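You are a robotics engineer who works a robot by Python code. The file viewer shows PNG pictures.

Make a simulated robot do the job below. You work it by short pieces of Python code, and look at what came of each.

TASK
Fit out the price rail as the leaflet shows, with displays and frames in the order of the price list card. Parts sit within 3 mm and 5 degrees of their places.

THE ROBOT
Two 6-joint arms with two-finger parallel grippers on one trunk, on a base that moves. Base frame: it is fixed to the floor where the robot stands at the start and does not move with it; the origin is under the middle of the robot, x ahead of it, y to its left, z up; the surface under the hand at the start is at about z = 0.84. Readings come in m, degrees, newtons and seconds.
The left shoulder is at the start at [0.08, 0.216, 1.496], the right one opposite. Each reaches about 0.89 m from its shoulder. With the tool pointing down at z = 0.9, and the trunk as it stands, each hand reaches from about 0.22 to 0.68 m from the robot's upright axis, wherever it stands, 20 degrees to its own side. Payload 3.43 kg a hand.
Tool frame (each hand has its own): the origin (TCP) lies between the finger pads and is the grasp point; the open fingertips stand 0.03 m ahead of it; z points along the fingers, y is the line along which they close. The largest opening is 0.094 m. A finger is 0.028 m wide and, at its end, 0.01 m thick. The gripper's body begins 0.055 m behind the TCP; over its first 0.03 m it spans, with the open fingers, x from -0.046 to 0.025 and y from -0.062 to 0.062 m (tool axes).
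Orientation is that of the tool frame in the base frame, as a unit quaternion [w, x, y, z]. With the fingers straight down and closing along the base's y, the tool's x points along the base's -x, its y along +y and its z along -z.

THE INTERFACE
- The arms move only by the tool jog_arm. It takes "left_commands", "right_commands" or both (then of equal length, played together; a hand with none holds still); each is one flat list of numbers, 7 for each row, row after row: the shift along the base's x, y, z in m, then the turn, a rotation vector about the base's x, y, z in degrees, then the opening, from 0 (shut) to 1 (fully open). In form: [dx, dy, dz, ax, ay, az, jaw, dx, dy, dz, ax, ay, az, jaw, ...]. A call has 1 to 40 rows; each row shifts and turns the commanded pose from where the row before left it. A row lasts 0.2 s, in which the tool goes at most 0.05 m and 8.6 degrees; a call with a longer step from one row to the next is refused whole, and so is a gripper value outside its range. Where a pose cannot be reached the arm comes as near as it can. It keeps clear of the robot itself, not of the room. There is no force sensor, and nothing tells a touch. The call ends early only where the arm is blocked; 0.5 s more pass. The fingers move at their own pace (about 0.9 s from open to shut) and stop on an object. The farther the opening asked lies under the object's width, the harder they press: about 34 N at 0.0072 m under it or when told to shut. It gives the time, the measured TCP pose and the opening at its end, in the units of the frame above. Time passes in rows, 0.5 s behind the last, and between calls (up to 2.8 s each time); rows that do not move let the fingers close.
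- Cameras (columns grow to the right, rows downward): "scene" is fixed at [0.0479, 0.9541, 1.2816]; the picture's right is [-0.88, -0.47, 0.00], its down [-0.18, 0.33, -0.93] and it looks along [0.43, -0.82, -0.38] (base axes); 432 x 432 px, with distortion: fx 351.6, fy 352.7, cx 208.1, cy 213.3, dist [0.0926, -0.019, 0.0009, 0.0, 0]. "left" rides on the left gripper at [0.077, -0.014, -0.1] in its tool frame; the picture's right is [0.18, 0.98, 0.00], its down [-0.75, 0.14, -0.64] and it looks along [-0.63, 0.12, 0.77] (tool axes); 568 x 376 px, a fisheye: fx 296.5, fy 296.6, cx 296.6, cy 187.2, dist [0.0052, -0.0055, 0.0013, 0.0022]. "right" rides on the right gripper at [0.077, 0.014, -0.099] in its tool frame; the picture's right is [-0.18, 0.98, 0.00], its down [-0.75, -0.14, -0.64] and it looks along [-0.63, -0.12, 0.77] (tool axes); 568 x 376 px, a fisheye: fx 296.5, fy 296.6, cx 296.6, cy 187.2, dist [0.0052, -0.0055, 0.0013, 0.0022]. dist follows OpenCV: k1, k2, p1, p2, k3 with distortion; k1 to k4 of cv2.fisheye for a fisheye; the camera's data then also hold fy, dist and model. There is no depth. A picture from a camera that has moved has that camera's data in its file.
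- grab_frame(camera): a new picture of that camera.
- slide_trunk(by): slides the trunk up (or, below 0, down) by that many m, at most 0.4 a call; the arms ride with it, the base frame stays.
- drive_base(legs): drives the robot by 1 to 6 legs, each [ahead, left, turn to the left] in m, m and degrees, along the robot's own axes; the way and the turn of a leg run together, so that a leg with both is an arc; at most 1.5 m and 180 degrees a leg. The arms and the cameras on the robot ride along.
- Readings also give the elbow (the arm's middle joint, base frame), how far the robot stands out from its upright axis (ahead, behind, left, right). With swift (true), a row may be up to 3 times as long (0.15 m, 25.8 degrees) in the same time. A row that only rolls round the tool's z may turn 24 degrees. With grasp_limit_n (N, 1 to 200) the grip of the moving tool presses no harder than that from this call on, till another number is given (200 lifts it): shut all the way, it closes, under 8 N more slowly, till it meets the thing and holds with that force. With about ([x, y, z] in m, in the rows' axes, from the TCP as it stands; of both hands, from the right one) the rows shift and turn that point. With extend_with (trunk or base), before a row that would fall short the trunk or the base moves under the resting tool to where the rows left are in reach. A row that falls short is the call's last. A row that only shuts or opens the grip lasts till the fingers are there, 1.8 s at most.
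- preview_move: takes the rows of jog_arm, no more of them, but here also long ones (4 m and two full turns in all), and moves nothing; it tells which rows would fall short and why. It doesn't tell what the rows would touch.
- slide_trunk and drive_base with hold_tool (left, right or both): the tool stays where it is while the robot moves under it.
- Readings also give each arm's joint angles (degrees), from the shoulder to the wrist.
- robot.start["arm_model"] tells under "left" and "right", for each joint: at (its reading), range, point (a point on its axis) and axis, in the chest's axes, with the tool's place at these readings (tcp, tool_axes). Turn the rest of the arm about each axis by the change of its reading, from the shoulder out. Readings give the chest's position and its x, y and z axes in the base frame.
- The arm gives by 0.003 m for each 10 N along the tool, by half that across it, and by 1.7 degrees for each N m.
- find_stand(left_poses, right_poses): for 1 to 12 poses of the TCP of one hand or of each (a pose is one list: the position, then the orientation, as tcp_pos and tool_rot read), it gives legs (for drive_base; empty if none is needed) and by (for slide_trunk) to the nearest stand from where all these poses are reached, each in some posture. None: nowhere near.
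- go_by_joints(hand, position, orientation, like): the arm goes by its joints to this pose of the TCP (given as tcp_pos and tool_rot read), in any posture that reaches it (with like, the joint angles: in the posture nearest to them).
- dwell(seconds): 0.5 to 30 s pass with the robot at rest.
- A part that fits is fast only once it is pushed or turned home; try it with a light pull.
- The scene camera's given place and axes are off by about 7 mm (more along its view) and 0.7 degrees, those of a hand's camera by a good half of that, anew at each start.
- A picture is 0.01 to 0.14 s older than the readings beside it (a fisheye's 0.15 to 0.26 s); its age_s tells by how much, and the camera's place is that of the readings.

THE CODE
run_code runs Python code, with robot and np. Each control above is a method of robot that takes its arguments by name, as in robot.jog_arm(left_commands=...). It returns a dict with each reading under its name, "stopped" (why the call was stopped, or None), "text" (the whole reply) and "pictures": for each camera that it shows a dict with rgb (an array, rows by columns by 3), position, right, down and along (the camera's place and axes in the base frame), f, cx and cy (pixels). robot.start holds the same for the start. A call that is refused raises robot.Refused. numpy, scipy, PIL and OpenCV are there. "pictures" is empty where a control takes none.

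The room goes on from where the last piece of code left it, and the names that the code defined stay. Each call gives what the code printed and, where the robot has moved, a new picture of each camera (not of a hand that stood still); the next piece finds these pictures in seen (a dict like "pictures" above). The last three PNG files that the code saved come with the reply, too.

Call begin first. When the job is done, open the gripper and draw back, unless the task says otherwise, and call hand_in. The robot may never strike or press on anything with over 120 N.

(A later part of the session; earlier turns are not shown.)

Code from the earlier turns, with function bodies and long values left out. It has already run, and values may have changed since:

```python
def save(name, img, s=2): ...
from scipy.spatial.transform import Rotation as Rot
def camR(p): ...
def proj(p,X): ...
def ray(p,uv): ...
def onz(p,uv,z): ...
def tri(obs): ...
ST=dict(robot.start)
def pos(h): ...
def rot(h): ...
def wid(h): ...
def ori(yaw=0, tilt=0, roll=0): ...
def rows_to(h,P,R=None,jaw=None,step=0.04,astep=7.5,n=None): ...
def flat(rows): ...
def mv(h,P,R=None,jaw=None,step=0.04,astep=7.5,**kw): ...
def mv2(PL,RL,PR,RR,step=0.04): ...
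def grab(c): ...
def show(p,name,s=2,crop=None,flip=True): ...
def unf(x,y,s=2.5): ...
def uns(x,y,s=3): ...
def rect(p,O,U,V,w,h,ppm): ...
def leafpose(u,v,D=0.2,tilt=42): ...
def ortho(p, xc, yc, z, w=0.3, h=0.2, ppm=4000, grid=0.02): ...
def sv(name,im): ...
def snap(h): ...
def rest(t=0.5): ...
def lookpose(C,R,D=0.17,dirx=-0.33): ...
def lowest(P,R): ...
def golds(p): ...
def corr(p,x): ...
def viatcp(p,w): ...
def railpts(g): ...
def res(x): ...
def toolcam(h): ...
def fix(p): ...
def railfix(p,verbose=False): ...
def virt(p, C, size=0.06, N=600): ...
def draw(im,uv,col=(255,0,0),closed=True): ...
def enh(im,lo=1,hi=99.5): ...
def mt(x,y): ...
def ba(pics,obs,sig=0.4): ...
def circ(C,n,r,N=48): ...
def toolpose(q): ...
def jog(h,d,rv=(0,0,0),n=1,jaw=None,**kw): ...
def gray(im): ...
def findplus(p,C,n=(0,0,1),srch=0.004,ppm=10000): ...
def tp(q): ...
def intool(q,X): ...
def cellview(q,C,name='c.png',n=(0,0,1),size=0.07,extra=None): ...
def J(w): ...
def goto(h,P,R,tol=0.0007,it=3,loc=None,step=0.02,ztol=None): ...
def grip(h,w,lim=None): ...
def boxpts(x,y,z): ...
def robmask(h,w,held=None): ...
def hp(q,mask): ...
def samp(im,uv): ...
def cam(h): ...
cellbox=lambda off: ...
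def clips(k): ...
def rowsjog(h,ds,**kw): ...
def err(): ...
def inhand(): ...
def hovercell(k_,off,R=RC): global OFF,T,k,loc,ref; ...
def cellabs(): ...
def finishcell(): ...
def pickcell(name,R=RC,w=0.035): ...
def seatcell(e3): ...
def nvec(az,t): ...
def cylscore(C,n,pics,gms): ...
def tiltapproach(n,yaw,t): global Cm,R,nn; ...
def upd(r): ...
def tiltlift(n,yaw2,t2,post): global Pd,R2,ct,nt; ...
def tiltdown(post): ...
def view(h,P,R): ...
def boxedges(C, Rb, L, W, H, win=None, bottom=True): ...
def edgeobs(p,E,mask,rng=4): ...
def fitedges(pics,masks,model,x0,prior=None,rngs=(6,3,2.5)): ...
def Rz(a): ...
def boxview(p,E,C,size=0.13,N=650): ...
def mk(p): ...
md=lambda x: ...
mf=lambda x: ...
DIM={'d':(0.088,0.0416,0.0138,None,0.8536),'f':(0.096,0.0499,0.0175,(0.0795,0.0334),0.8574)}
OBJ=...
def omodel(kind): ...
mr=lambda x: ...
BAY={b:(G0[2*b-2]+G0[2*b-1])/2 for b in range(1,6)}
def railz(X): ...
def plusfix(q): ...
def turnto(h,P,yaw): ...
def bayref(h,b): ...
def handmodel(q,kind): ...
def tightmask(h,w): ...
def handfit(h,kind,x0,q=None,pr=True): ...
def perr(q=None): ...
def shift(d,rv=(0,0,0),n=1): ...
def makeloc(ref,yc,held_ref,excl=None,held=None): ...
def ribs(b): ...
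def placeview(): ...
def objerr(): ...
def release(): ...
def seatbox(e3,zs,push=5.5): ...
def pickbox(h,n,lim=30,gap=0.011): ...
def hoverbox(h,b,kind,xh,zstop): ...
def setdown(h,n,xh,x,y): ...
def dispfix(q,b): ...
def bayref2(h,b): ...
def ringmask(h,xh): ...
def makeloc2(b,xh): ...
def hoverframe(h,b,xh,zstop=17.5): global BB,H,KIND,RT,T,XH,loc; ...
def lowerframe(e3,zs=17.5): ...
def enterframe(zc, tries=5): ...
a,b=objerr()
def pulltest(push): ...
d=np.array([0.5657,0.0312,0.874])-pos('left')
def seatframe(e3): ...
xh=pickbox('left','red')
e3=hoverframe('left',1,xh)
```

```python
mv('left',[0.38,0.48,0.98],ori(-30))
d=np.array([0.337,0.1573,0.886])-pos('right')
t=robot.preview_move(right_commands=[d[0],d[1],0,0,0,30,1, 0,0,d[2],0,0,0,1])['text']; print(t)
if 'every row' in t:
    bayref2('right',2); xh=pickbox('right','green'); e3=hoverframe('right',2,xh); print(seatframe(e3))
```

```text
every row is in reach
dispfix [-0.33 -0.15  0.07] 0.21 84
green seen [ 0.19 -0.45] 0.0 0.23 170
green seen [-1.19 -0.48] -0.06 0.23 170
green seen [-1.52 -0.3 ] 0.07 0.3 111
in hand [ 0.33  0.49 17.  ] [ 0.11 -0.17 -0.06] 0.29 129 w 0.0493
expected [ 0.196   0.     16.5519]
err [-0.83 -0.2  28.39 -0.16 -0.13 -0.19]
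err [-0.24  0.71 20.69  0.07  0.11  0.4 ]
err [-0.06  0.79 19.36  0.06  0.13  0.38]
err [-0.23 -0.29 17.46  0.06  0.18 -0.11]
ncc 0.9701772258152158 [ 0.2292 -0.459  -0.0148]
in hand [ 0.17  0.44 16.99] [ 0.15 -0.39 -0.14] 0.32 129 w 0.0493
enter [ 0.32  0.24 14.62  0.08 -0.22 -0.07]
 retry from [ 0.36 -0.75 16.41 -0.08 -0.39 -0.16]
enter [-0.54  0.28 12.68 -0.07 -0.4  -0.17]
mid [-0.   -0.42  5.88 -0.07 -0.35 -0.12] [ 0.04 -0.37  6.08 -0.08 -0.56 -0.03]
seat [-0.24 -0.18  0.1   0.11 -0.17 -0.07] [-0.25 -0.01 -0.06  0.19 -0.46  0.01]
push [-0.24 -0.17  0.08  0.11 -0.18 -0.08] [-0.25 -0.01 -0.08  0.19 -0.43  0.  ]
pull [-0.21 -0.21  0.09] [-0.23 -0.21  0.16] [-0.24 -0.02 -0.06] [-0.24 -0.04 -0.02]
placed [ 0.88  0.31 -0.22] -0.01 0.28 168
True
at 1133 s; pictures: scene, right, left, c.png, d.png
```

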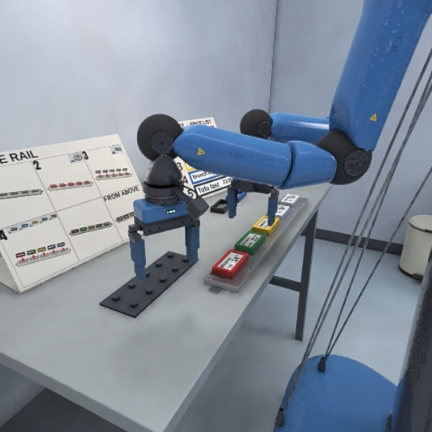

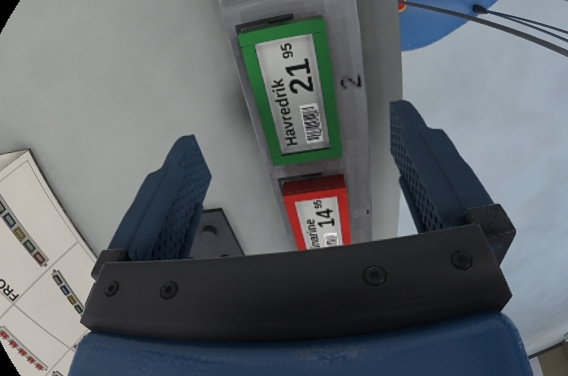

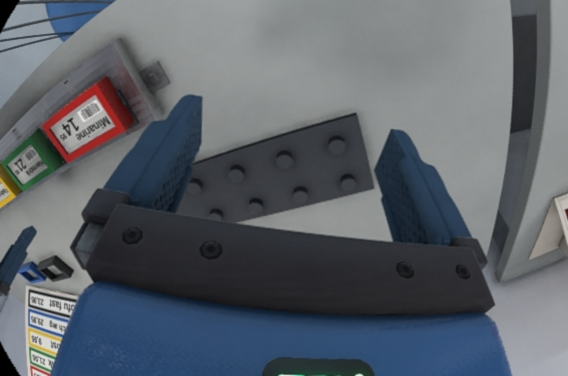

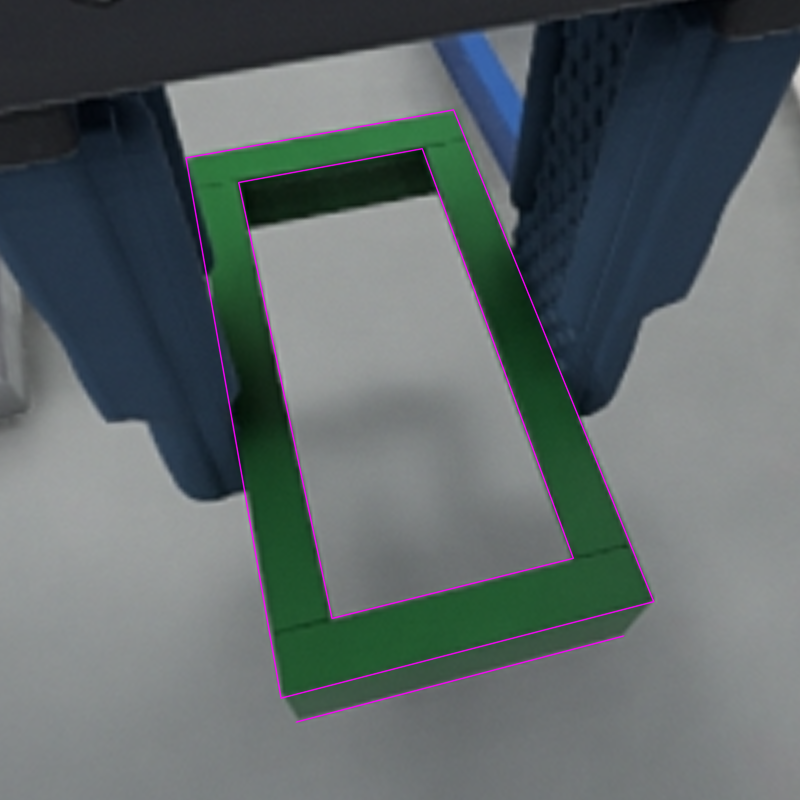

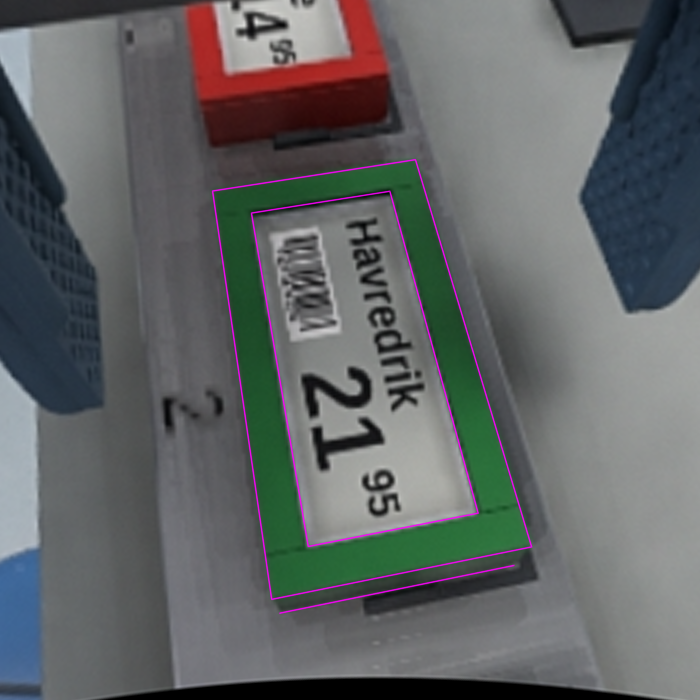

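```python
bayref2('right',4); xh=pickbox('right','blue'); e3=hoverframe('right',4,xh); print(seatframe(e3))
```

```text
dispfix [-0.24 -0.3   0.11] 0.15 84
blue seen [-1.22 -0.39] -0.21 0.29 168
blue seen [0.04 0.53] -0.07 0.22 169
blue seen [0.51 0.14] -0.2 0.35 127
in hand [ 0.11  0.48 16.18] [ 0.13 -0.33  0.02] 0.3 127 w 0.0493
expected [ 0.1925  0.     16.255 ]
err [ 0.27  0.09 25.58 -0.06 -0.38 -0.12]
err [ 0.62  0.2  22.96 -0.28  0.05 -0.15]
err [ 0.   -0.14 18.6  -0.28  0.05 -0.15]
err [-0.45  0.01 18.07  0.05  0.31  0.39]
ncc 0.9720777737912331 [-0.3697  0.0001  0.6512]
in hand [ 0.03  0.45 16.15] [ 0.16 -0.54  0.05] 0.29 127 w 0.0493
enter [ 0.15 -0.75 13.57  0.19  0.38  0.37]
 retry from [-0.42  0.76 17.16  0.43 -0.14 -0.07]
enter [ 0.01  0.8  14.3  -0.07 -0.09 -0.27]
 retry from [ 0.49 -0.4  16.39  0.01  0.02  0.13]
enter [ 0.39 -0.47 13.02 -0.02  0.04  0.11]
mid [ 0.35 -0.38  6.03 -0.    0.02  0.13] [ 0.38 -0.4   6.26 -0.09 -0.1   0.18]
seat [-0.19 -0.12  0.07  0.21 -0.16  0.13] [-0.2   0.01 -0.12  0.29 -0.31  0.2 ]
push [-0.17 -0.11  0.05  0.2  -0.16  0.13] [-0.19  0.02 -0.15  0.27 -0.31  0.2 ]
pull [-0.2  -0.14 -0.05] [-0.16 -0.26  1.57] [-0.22 -0.03 -0.06] [-0.19 -0.1   0.07]
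placed [ 0.73 -0.1   0.24] 0.22 0.27 169
True
at 1186 s; pictures: scene, right, c.png, d.png
```

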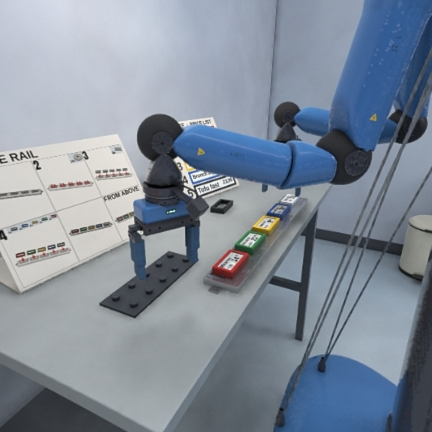

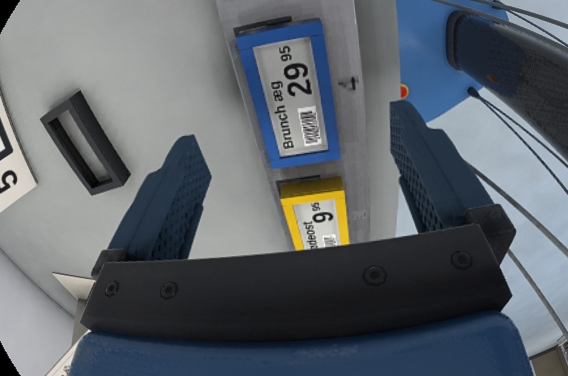

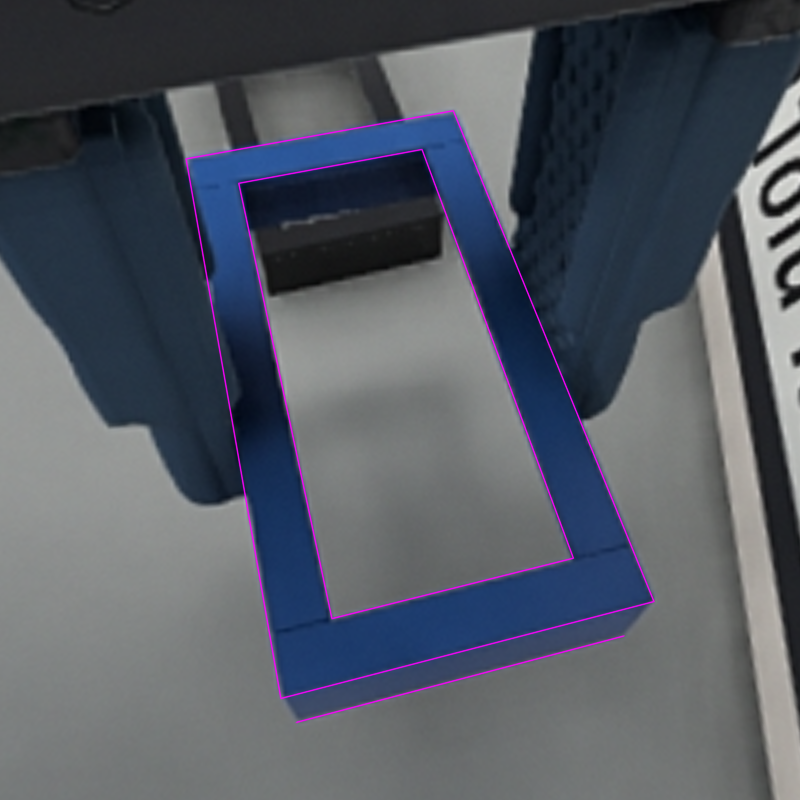

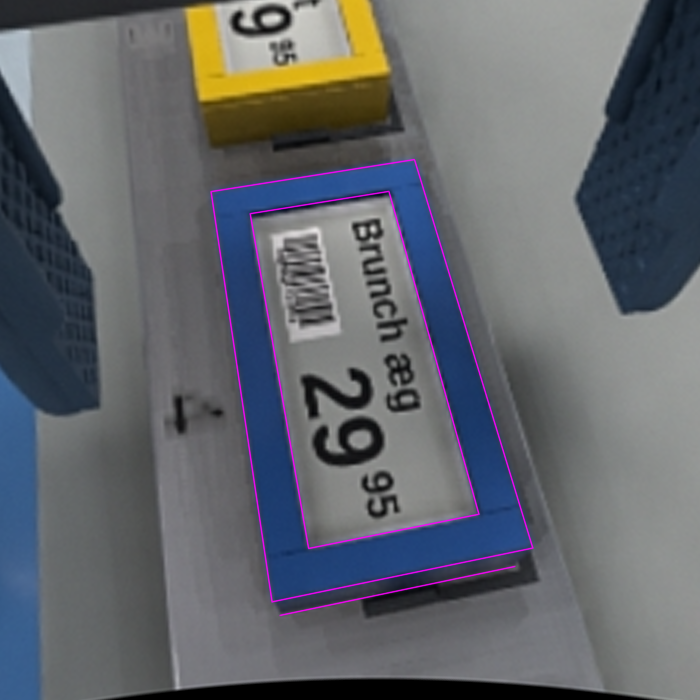

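```python
OBJ['black']=('f',0.5375,-0.0869,5.2)
bayref2('right',5); xh=pickbox('right','black')
```

```text
dispfix [ 0.43 -0.51 -0.02] 0.14 84
black seen [-0.41 -0.99] -0.07 0.28 164
black seen [-0.2 -0.5] -0.04 0.28 166
black seen [-0.33  0.53] -0.18 0.28 124
in hand [-0.33  0.48 16.71] [ 0.17 -0.02 -0.02] 0.41 128 w 0.0493
expected [ 0.1827  0.     17.3437]
at 1205 s; pictures: scene, right, c.png
```

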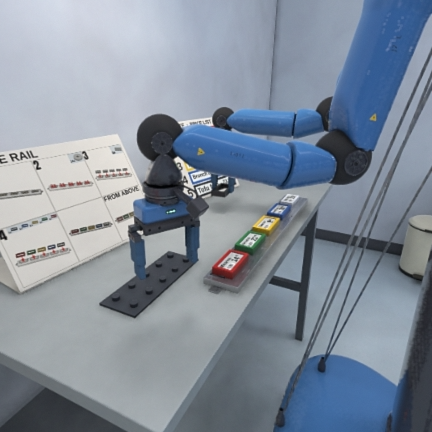

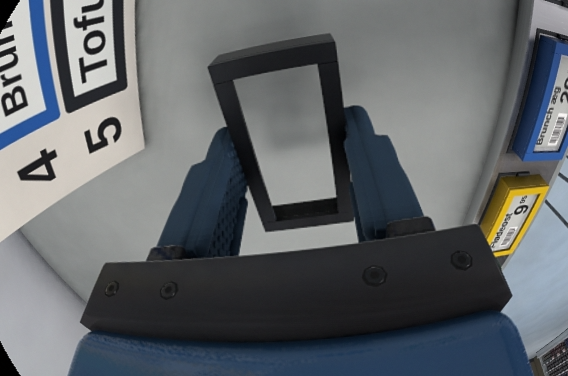

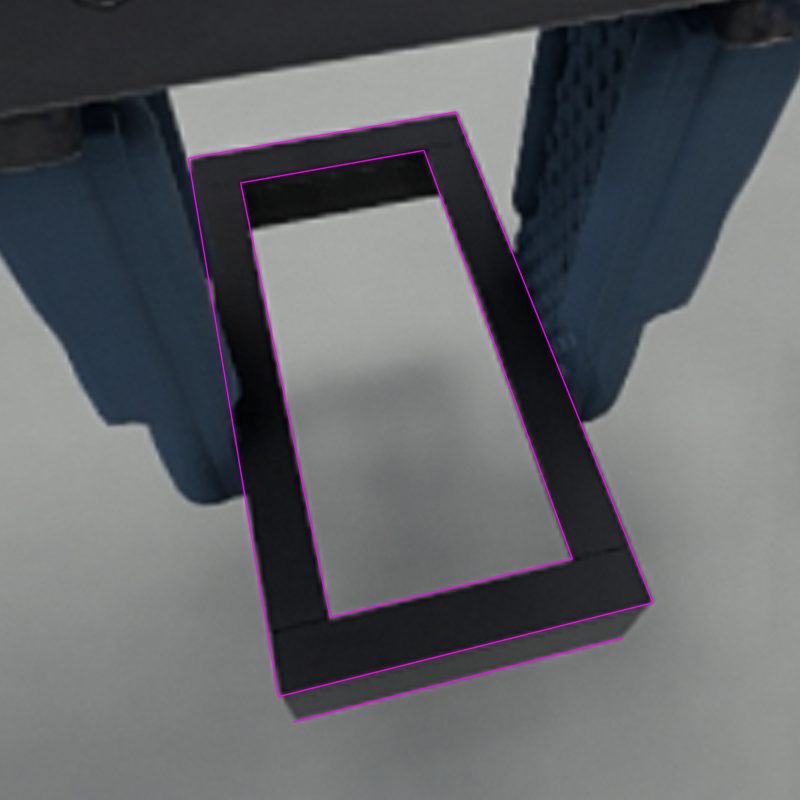

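```python
e3=hoverframe('right',5,xh); print(seatframe(e3))
```

```text
err [ 0.69 -0.79 27.68  0.23  0.2  -0.06]
err [-0.25 -0.38 22.15 -0.05 -0.46 -0.03]
err [-0.29 -0.22 18.83 -0.19 -0.06 -0.02]
err [ 0.26  0.69 18.46  0.15  0.23 -0.05]
ncc 0.9647009807080655 [ 0.637   0.517  -0.0002]
in hand [-0.4   0.49 16.71] [ 0.19 -0.24 -0.06] 0.3 128 w 0.0493
enter [-0.36  0.34 12.3   0.19  0.24 -0.08]
mid [ 0.39  0.38  5.88  0.15  0.27 -0.01] [0.38 0.36 5.94 0.24 0.03 0.05]
seat [-0.19 -0.18  0.23  0.04  0.   -0.07] [-0.2  -0.22  0.14  0.04 -0.21 -0.05]
push [-0.2  -0.16  0.21  0.02 -0.09 -0.07] [-0.21 -0.2   0.13  0.   -0.24 -0.05]
pull [-0.2  -0.17  0.2 ] [-0.16 -0.1   0.46] [-0.22 -0.22  0.13] [-0.21 -0.22  0.28]
placed [-0.89 -0.42  0.58] -0.03 0.27 169
True
at 1230 s; pictures: scene, right, d.png
```

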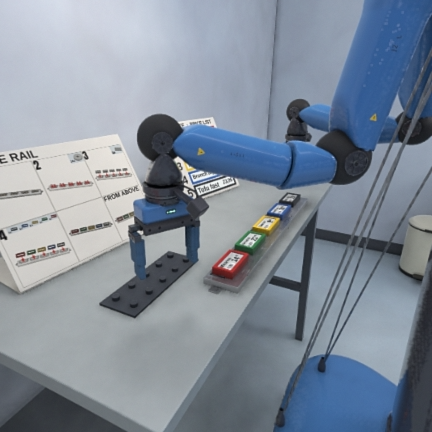

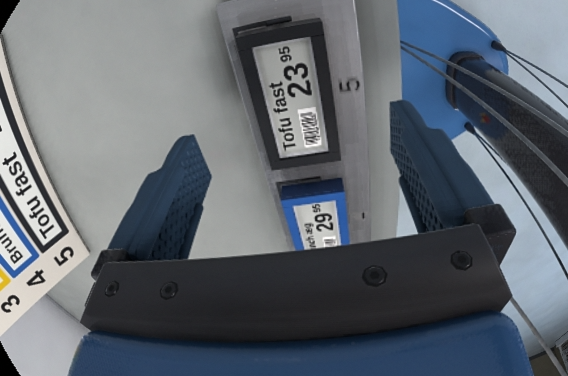

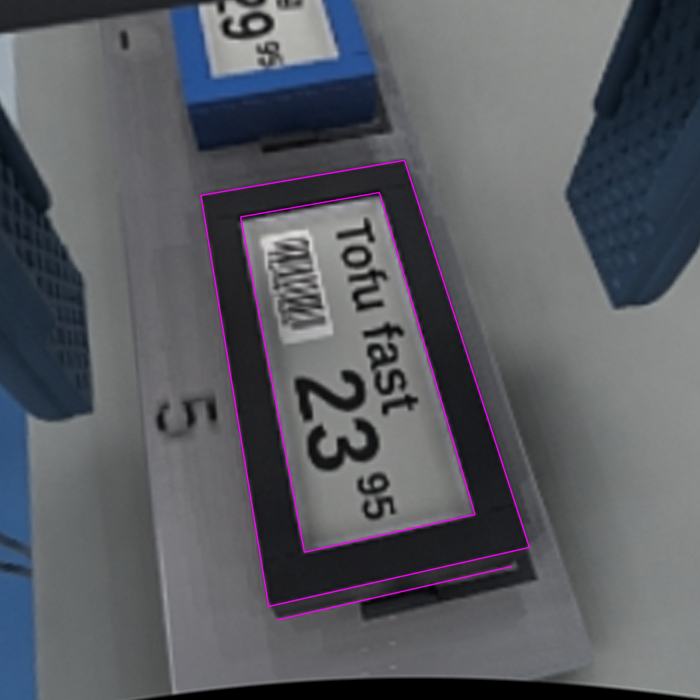

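```python
FV=[]
for h,P,R in [('right',[0.35,-0.17,0.955],ori(0,0)),('right',[0.35,-0.16,0.95],ori(0,25)),('right',[0.35,0.02,0.955],ori(0,0)),('right',[0.36,0.02,0.95],ori(0,20)),('right',[0.42,-0.25,1.03],ori(0,0)),
              ('left',[0.35,0.22,0.955],ori(0,0)),('left',[0.35,0.22,0.95],ori(0,25))]:
    mv(h,P,R); rest(0.6); FV.append(cam(h))
L,W,Hh,win,zt=DIM['f']
for b in range(1,6):
    C=np.r_[BAY[b][:2],0.8738]; pp=[p for p in FV if abs(p['position'][1]-C[1])<0.17 and p['position'][2]<1.08]
    m=lambda x:boxedges(x[:3],Rot.from_rotvec(x[3:]),L,W,Hh,win)
    x,e,n=fitedges(pp,[mk(p) for p in pp],m,np.r_[C,0,0,0],rngs=(3,2,2))
    print(b,np.round((x[:3]-C)*1000,2),np.round(np.degrees(x[3:]),2),round(e,2),n)
sv('o.png',np.hstack([ortho(FV[5],0.333,0.235,0.872,0.28,0.1,2600,0),ortho(FV[2],0.333,0.0325,0.872,0.125,0.1,2600,0),ortho(FV[0],0.333,-0.17,0.872,0.28,0.1,2600,0)]))
save('m.png',np.vstack([FV[i]['rgb'][::-1,::-1][190:] for i in (6,3,1)]),2.4)
mv2([0.40,0.35,1.05],ori(0,5),[0.42,-0.25,1.05],ori(0,5)); rest(1.0); print(ST['text'])
```

```text
1 [ 0.67 -0.24 -1.78] [ 0.53 -0.21  0.38] 0.41 345
2 [ 0.34  0.25 -0.3 ] [-0.46 -0.47 -0.08] 0.46 543
3 [ 0.24 -0.13 -0.19] [ 0.64 -1.08  0.61] 0.44 279
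4 [ 0.45 -0.3  -0.21] [-0.28 -0.24  0.03] 0.59 650
5 [ 0.66 -0.06 -0.84] [0.19 0.29 0.12] 0.55 335
t: 1248.1
left_tcp_pos: [0.3989, 0.3503, 1.0495]
left_tool_rot: [0.044, 0.0, 0.999, 0.003]
left_width: 0.094
left_joint angles: [19.2, -1.9, 0.0, 121.3, 1.6, -114.5, -18.8]
left_elbow: [0.1059, 0.2512, 1.1329]
right_tcp_pos: [0.4229, -0.2503, 1.0483]
right_tool_rot: [0.043, 0.002, 0.999, 0.002]
right_width: 0.0937
right_joint angles: [11.1, -0.5, 0.0, 119.1, 1.2, -113.9, -10.1]
right_elbow: [0.1128, -0.1918, 1.1335]
trunk travel left (down, up): [-0.827, 0.013]
robot x, y, heading: [0.0016, 0.0285, -0.0]
stands out: [0.463, 0.333, 0.384, 0.341]
chest position: [0.0003, 0.0262, 1.4954]
chest axes: [[1.0, 0.0037, -0.0003], [-0.0037, 1.0, 0.0], [0.0003, 0.0, 1.0]]
at 1248 s; pictures: scene, right, left, o.png, m.png
```

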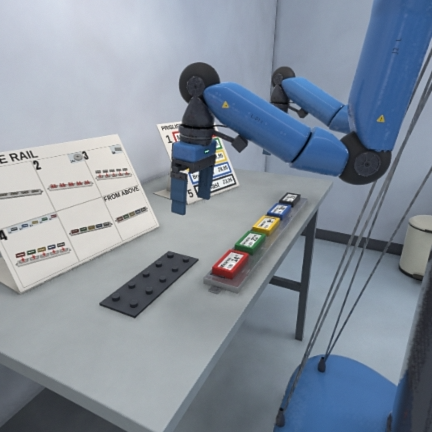

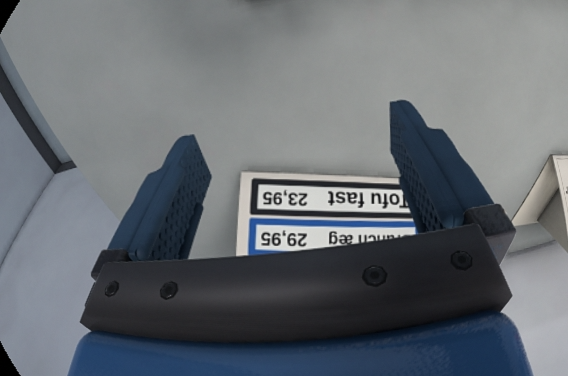

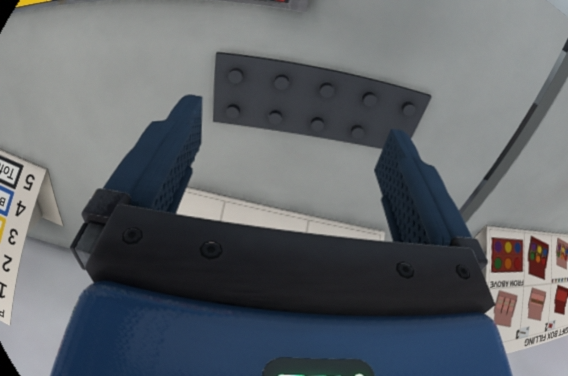

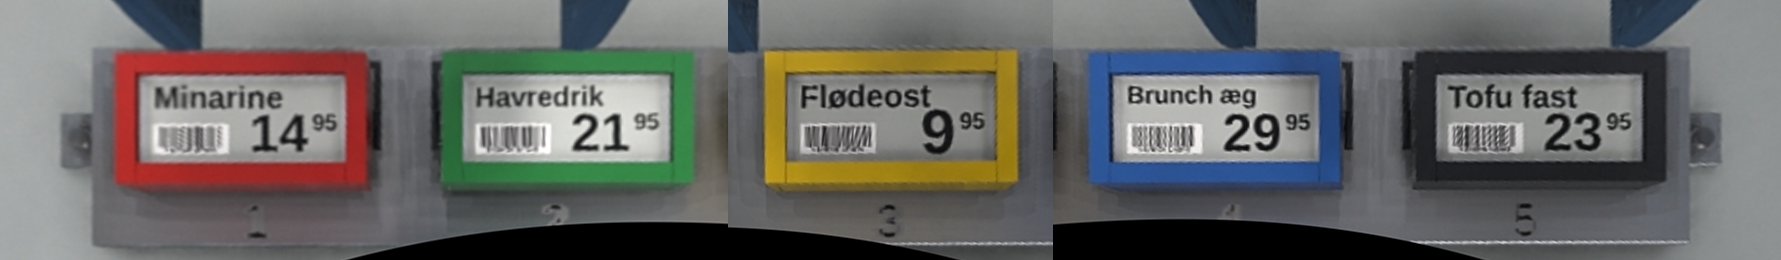

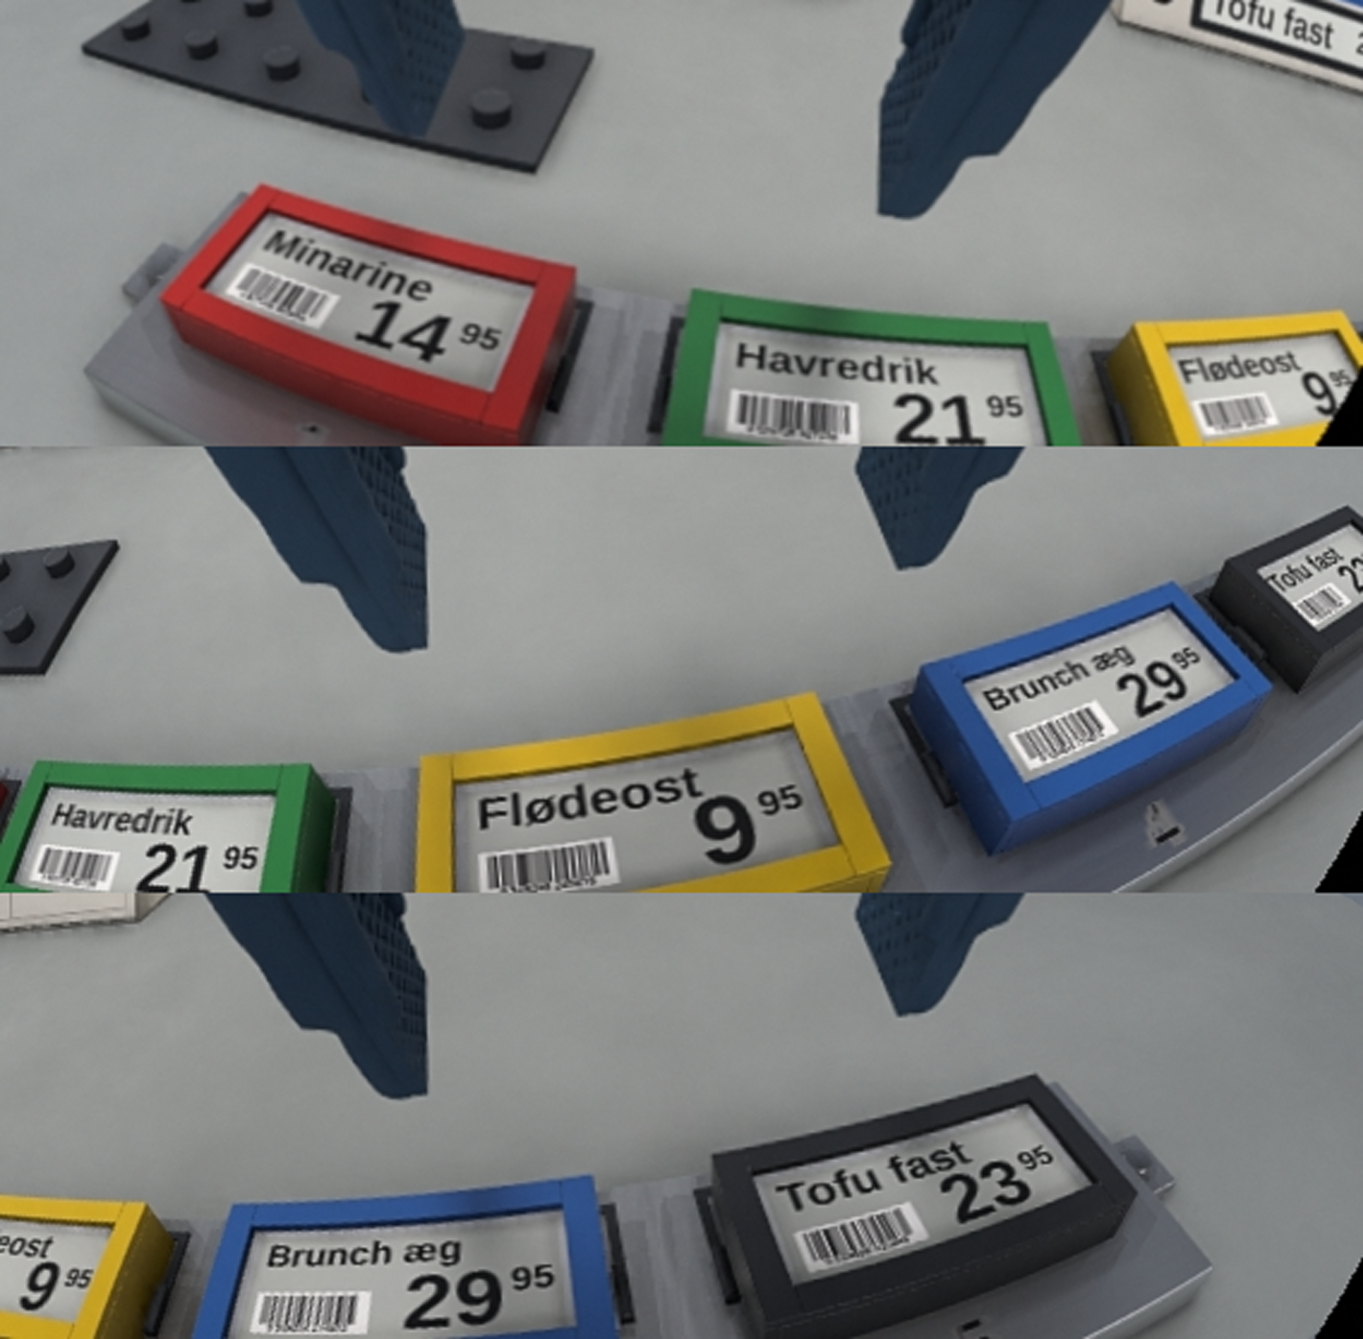

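Request:
hand_in()

```text
Handed in.
```

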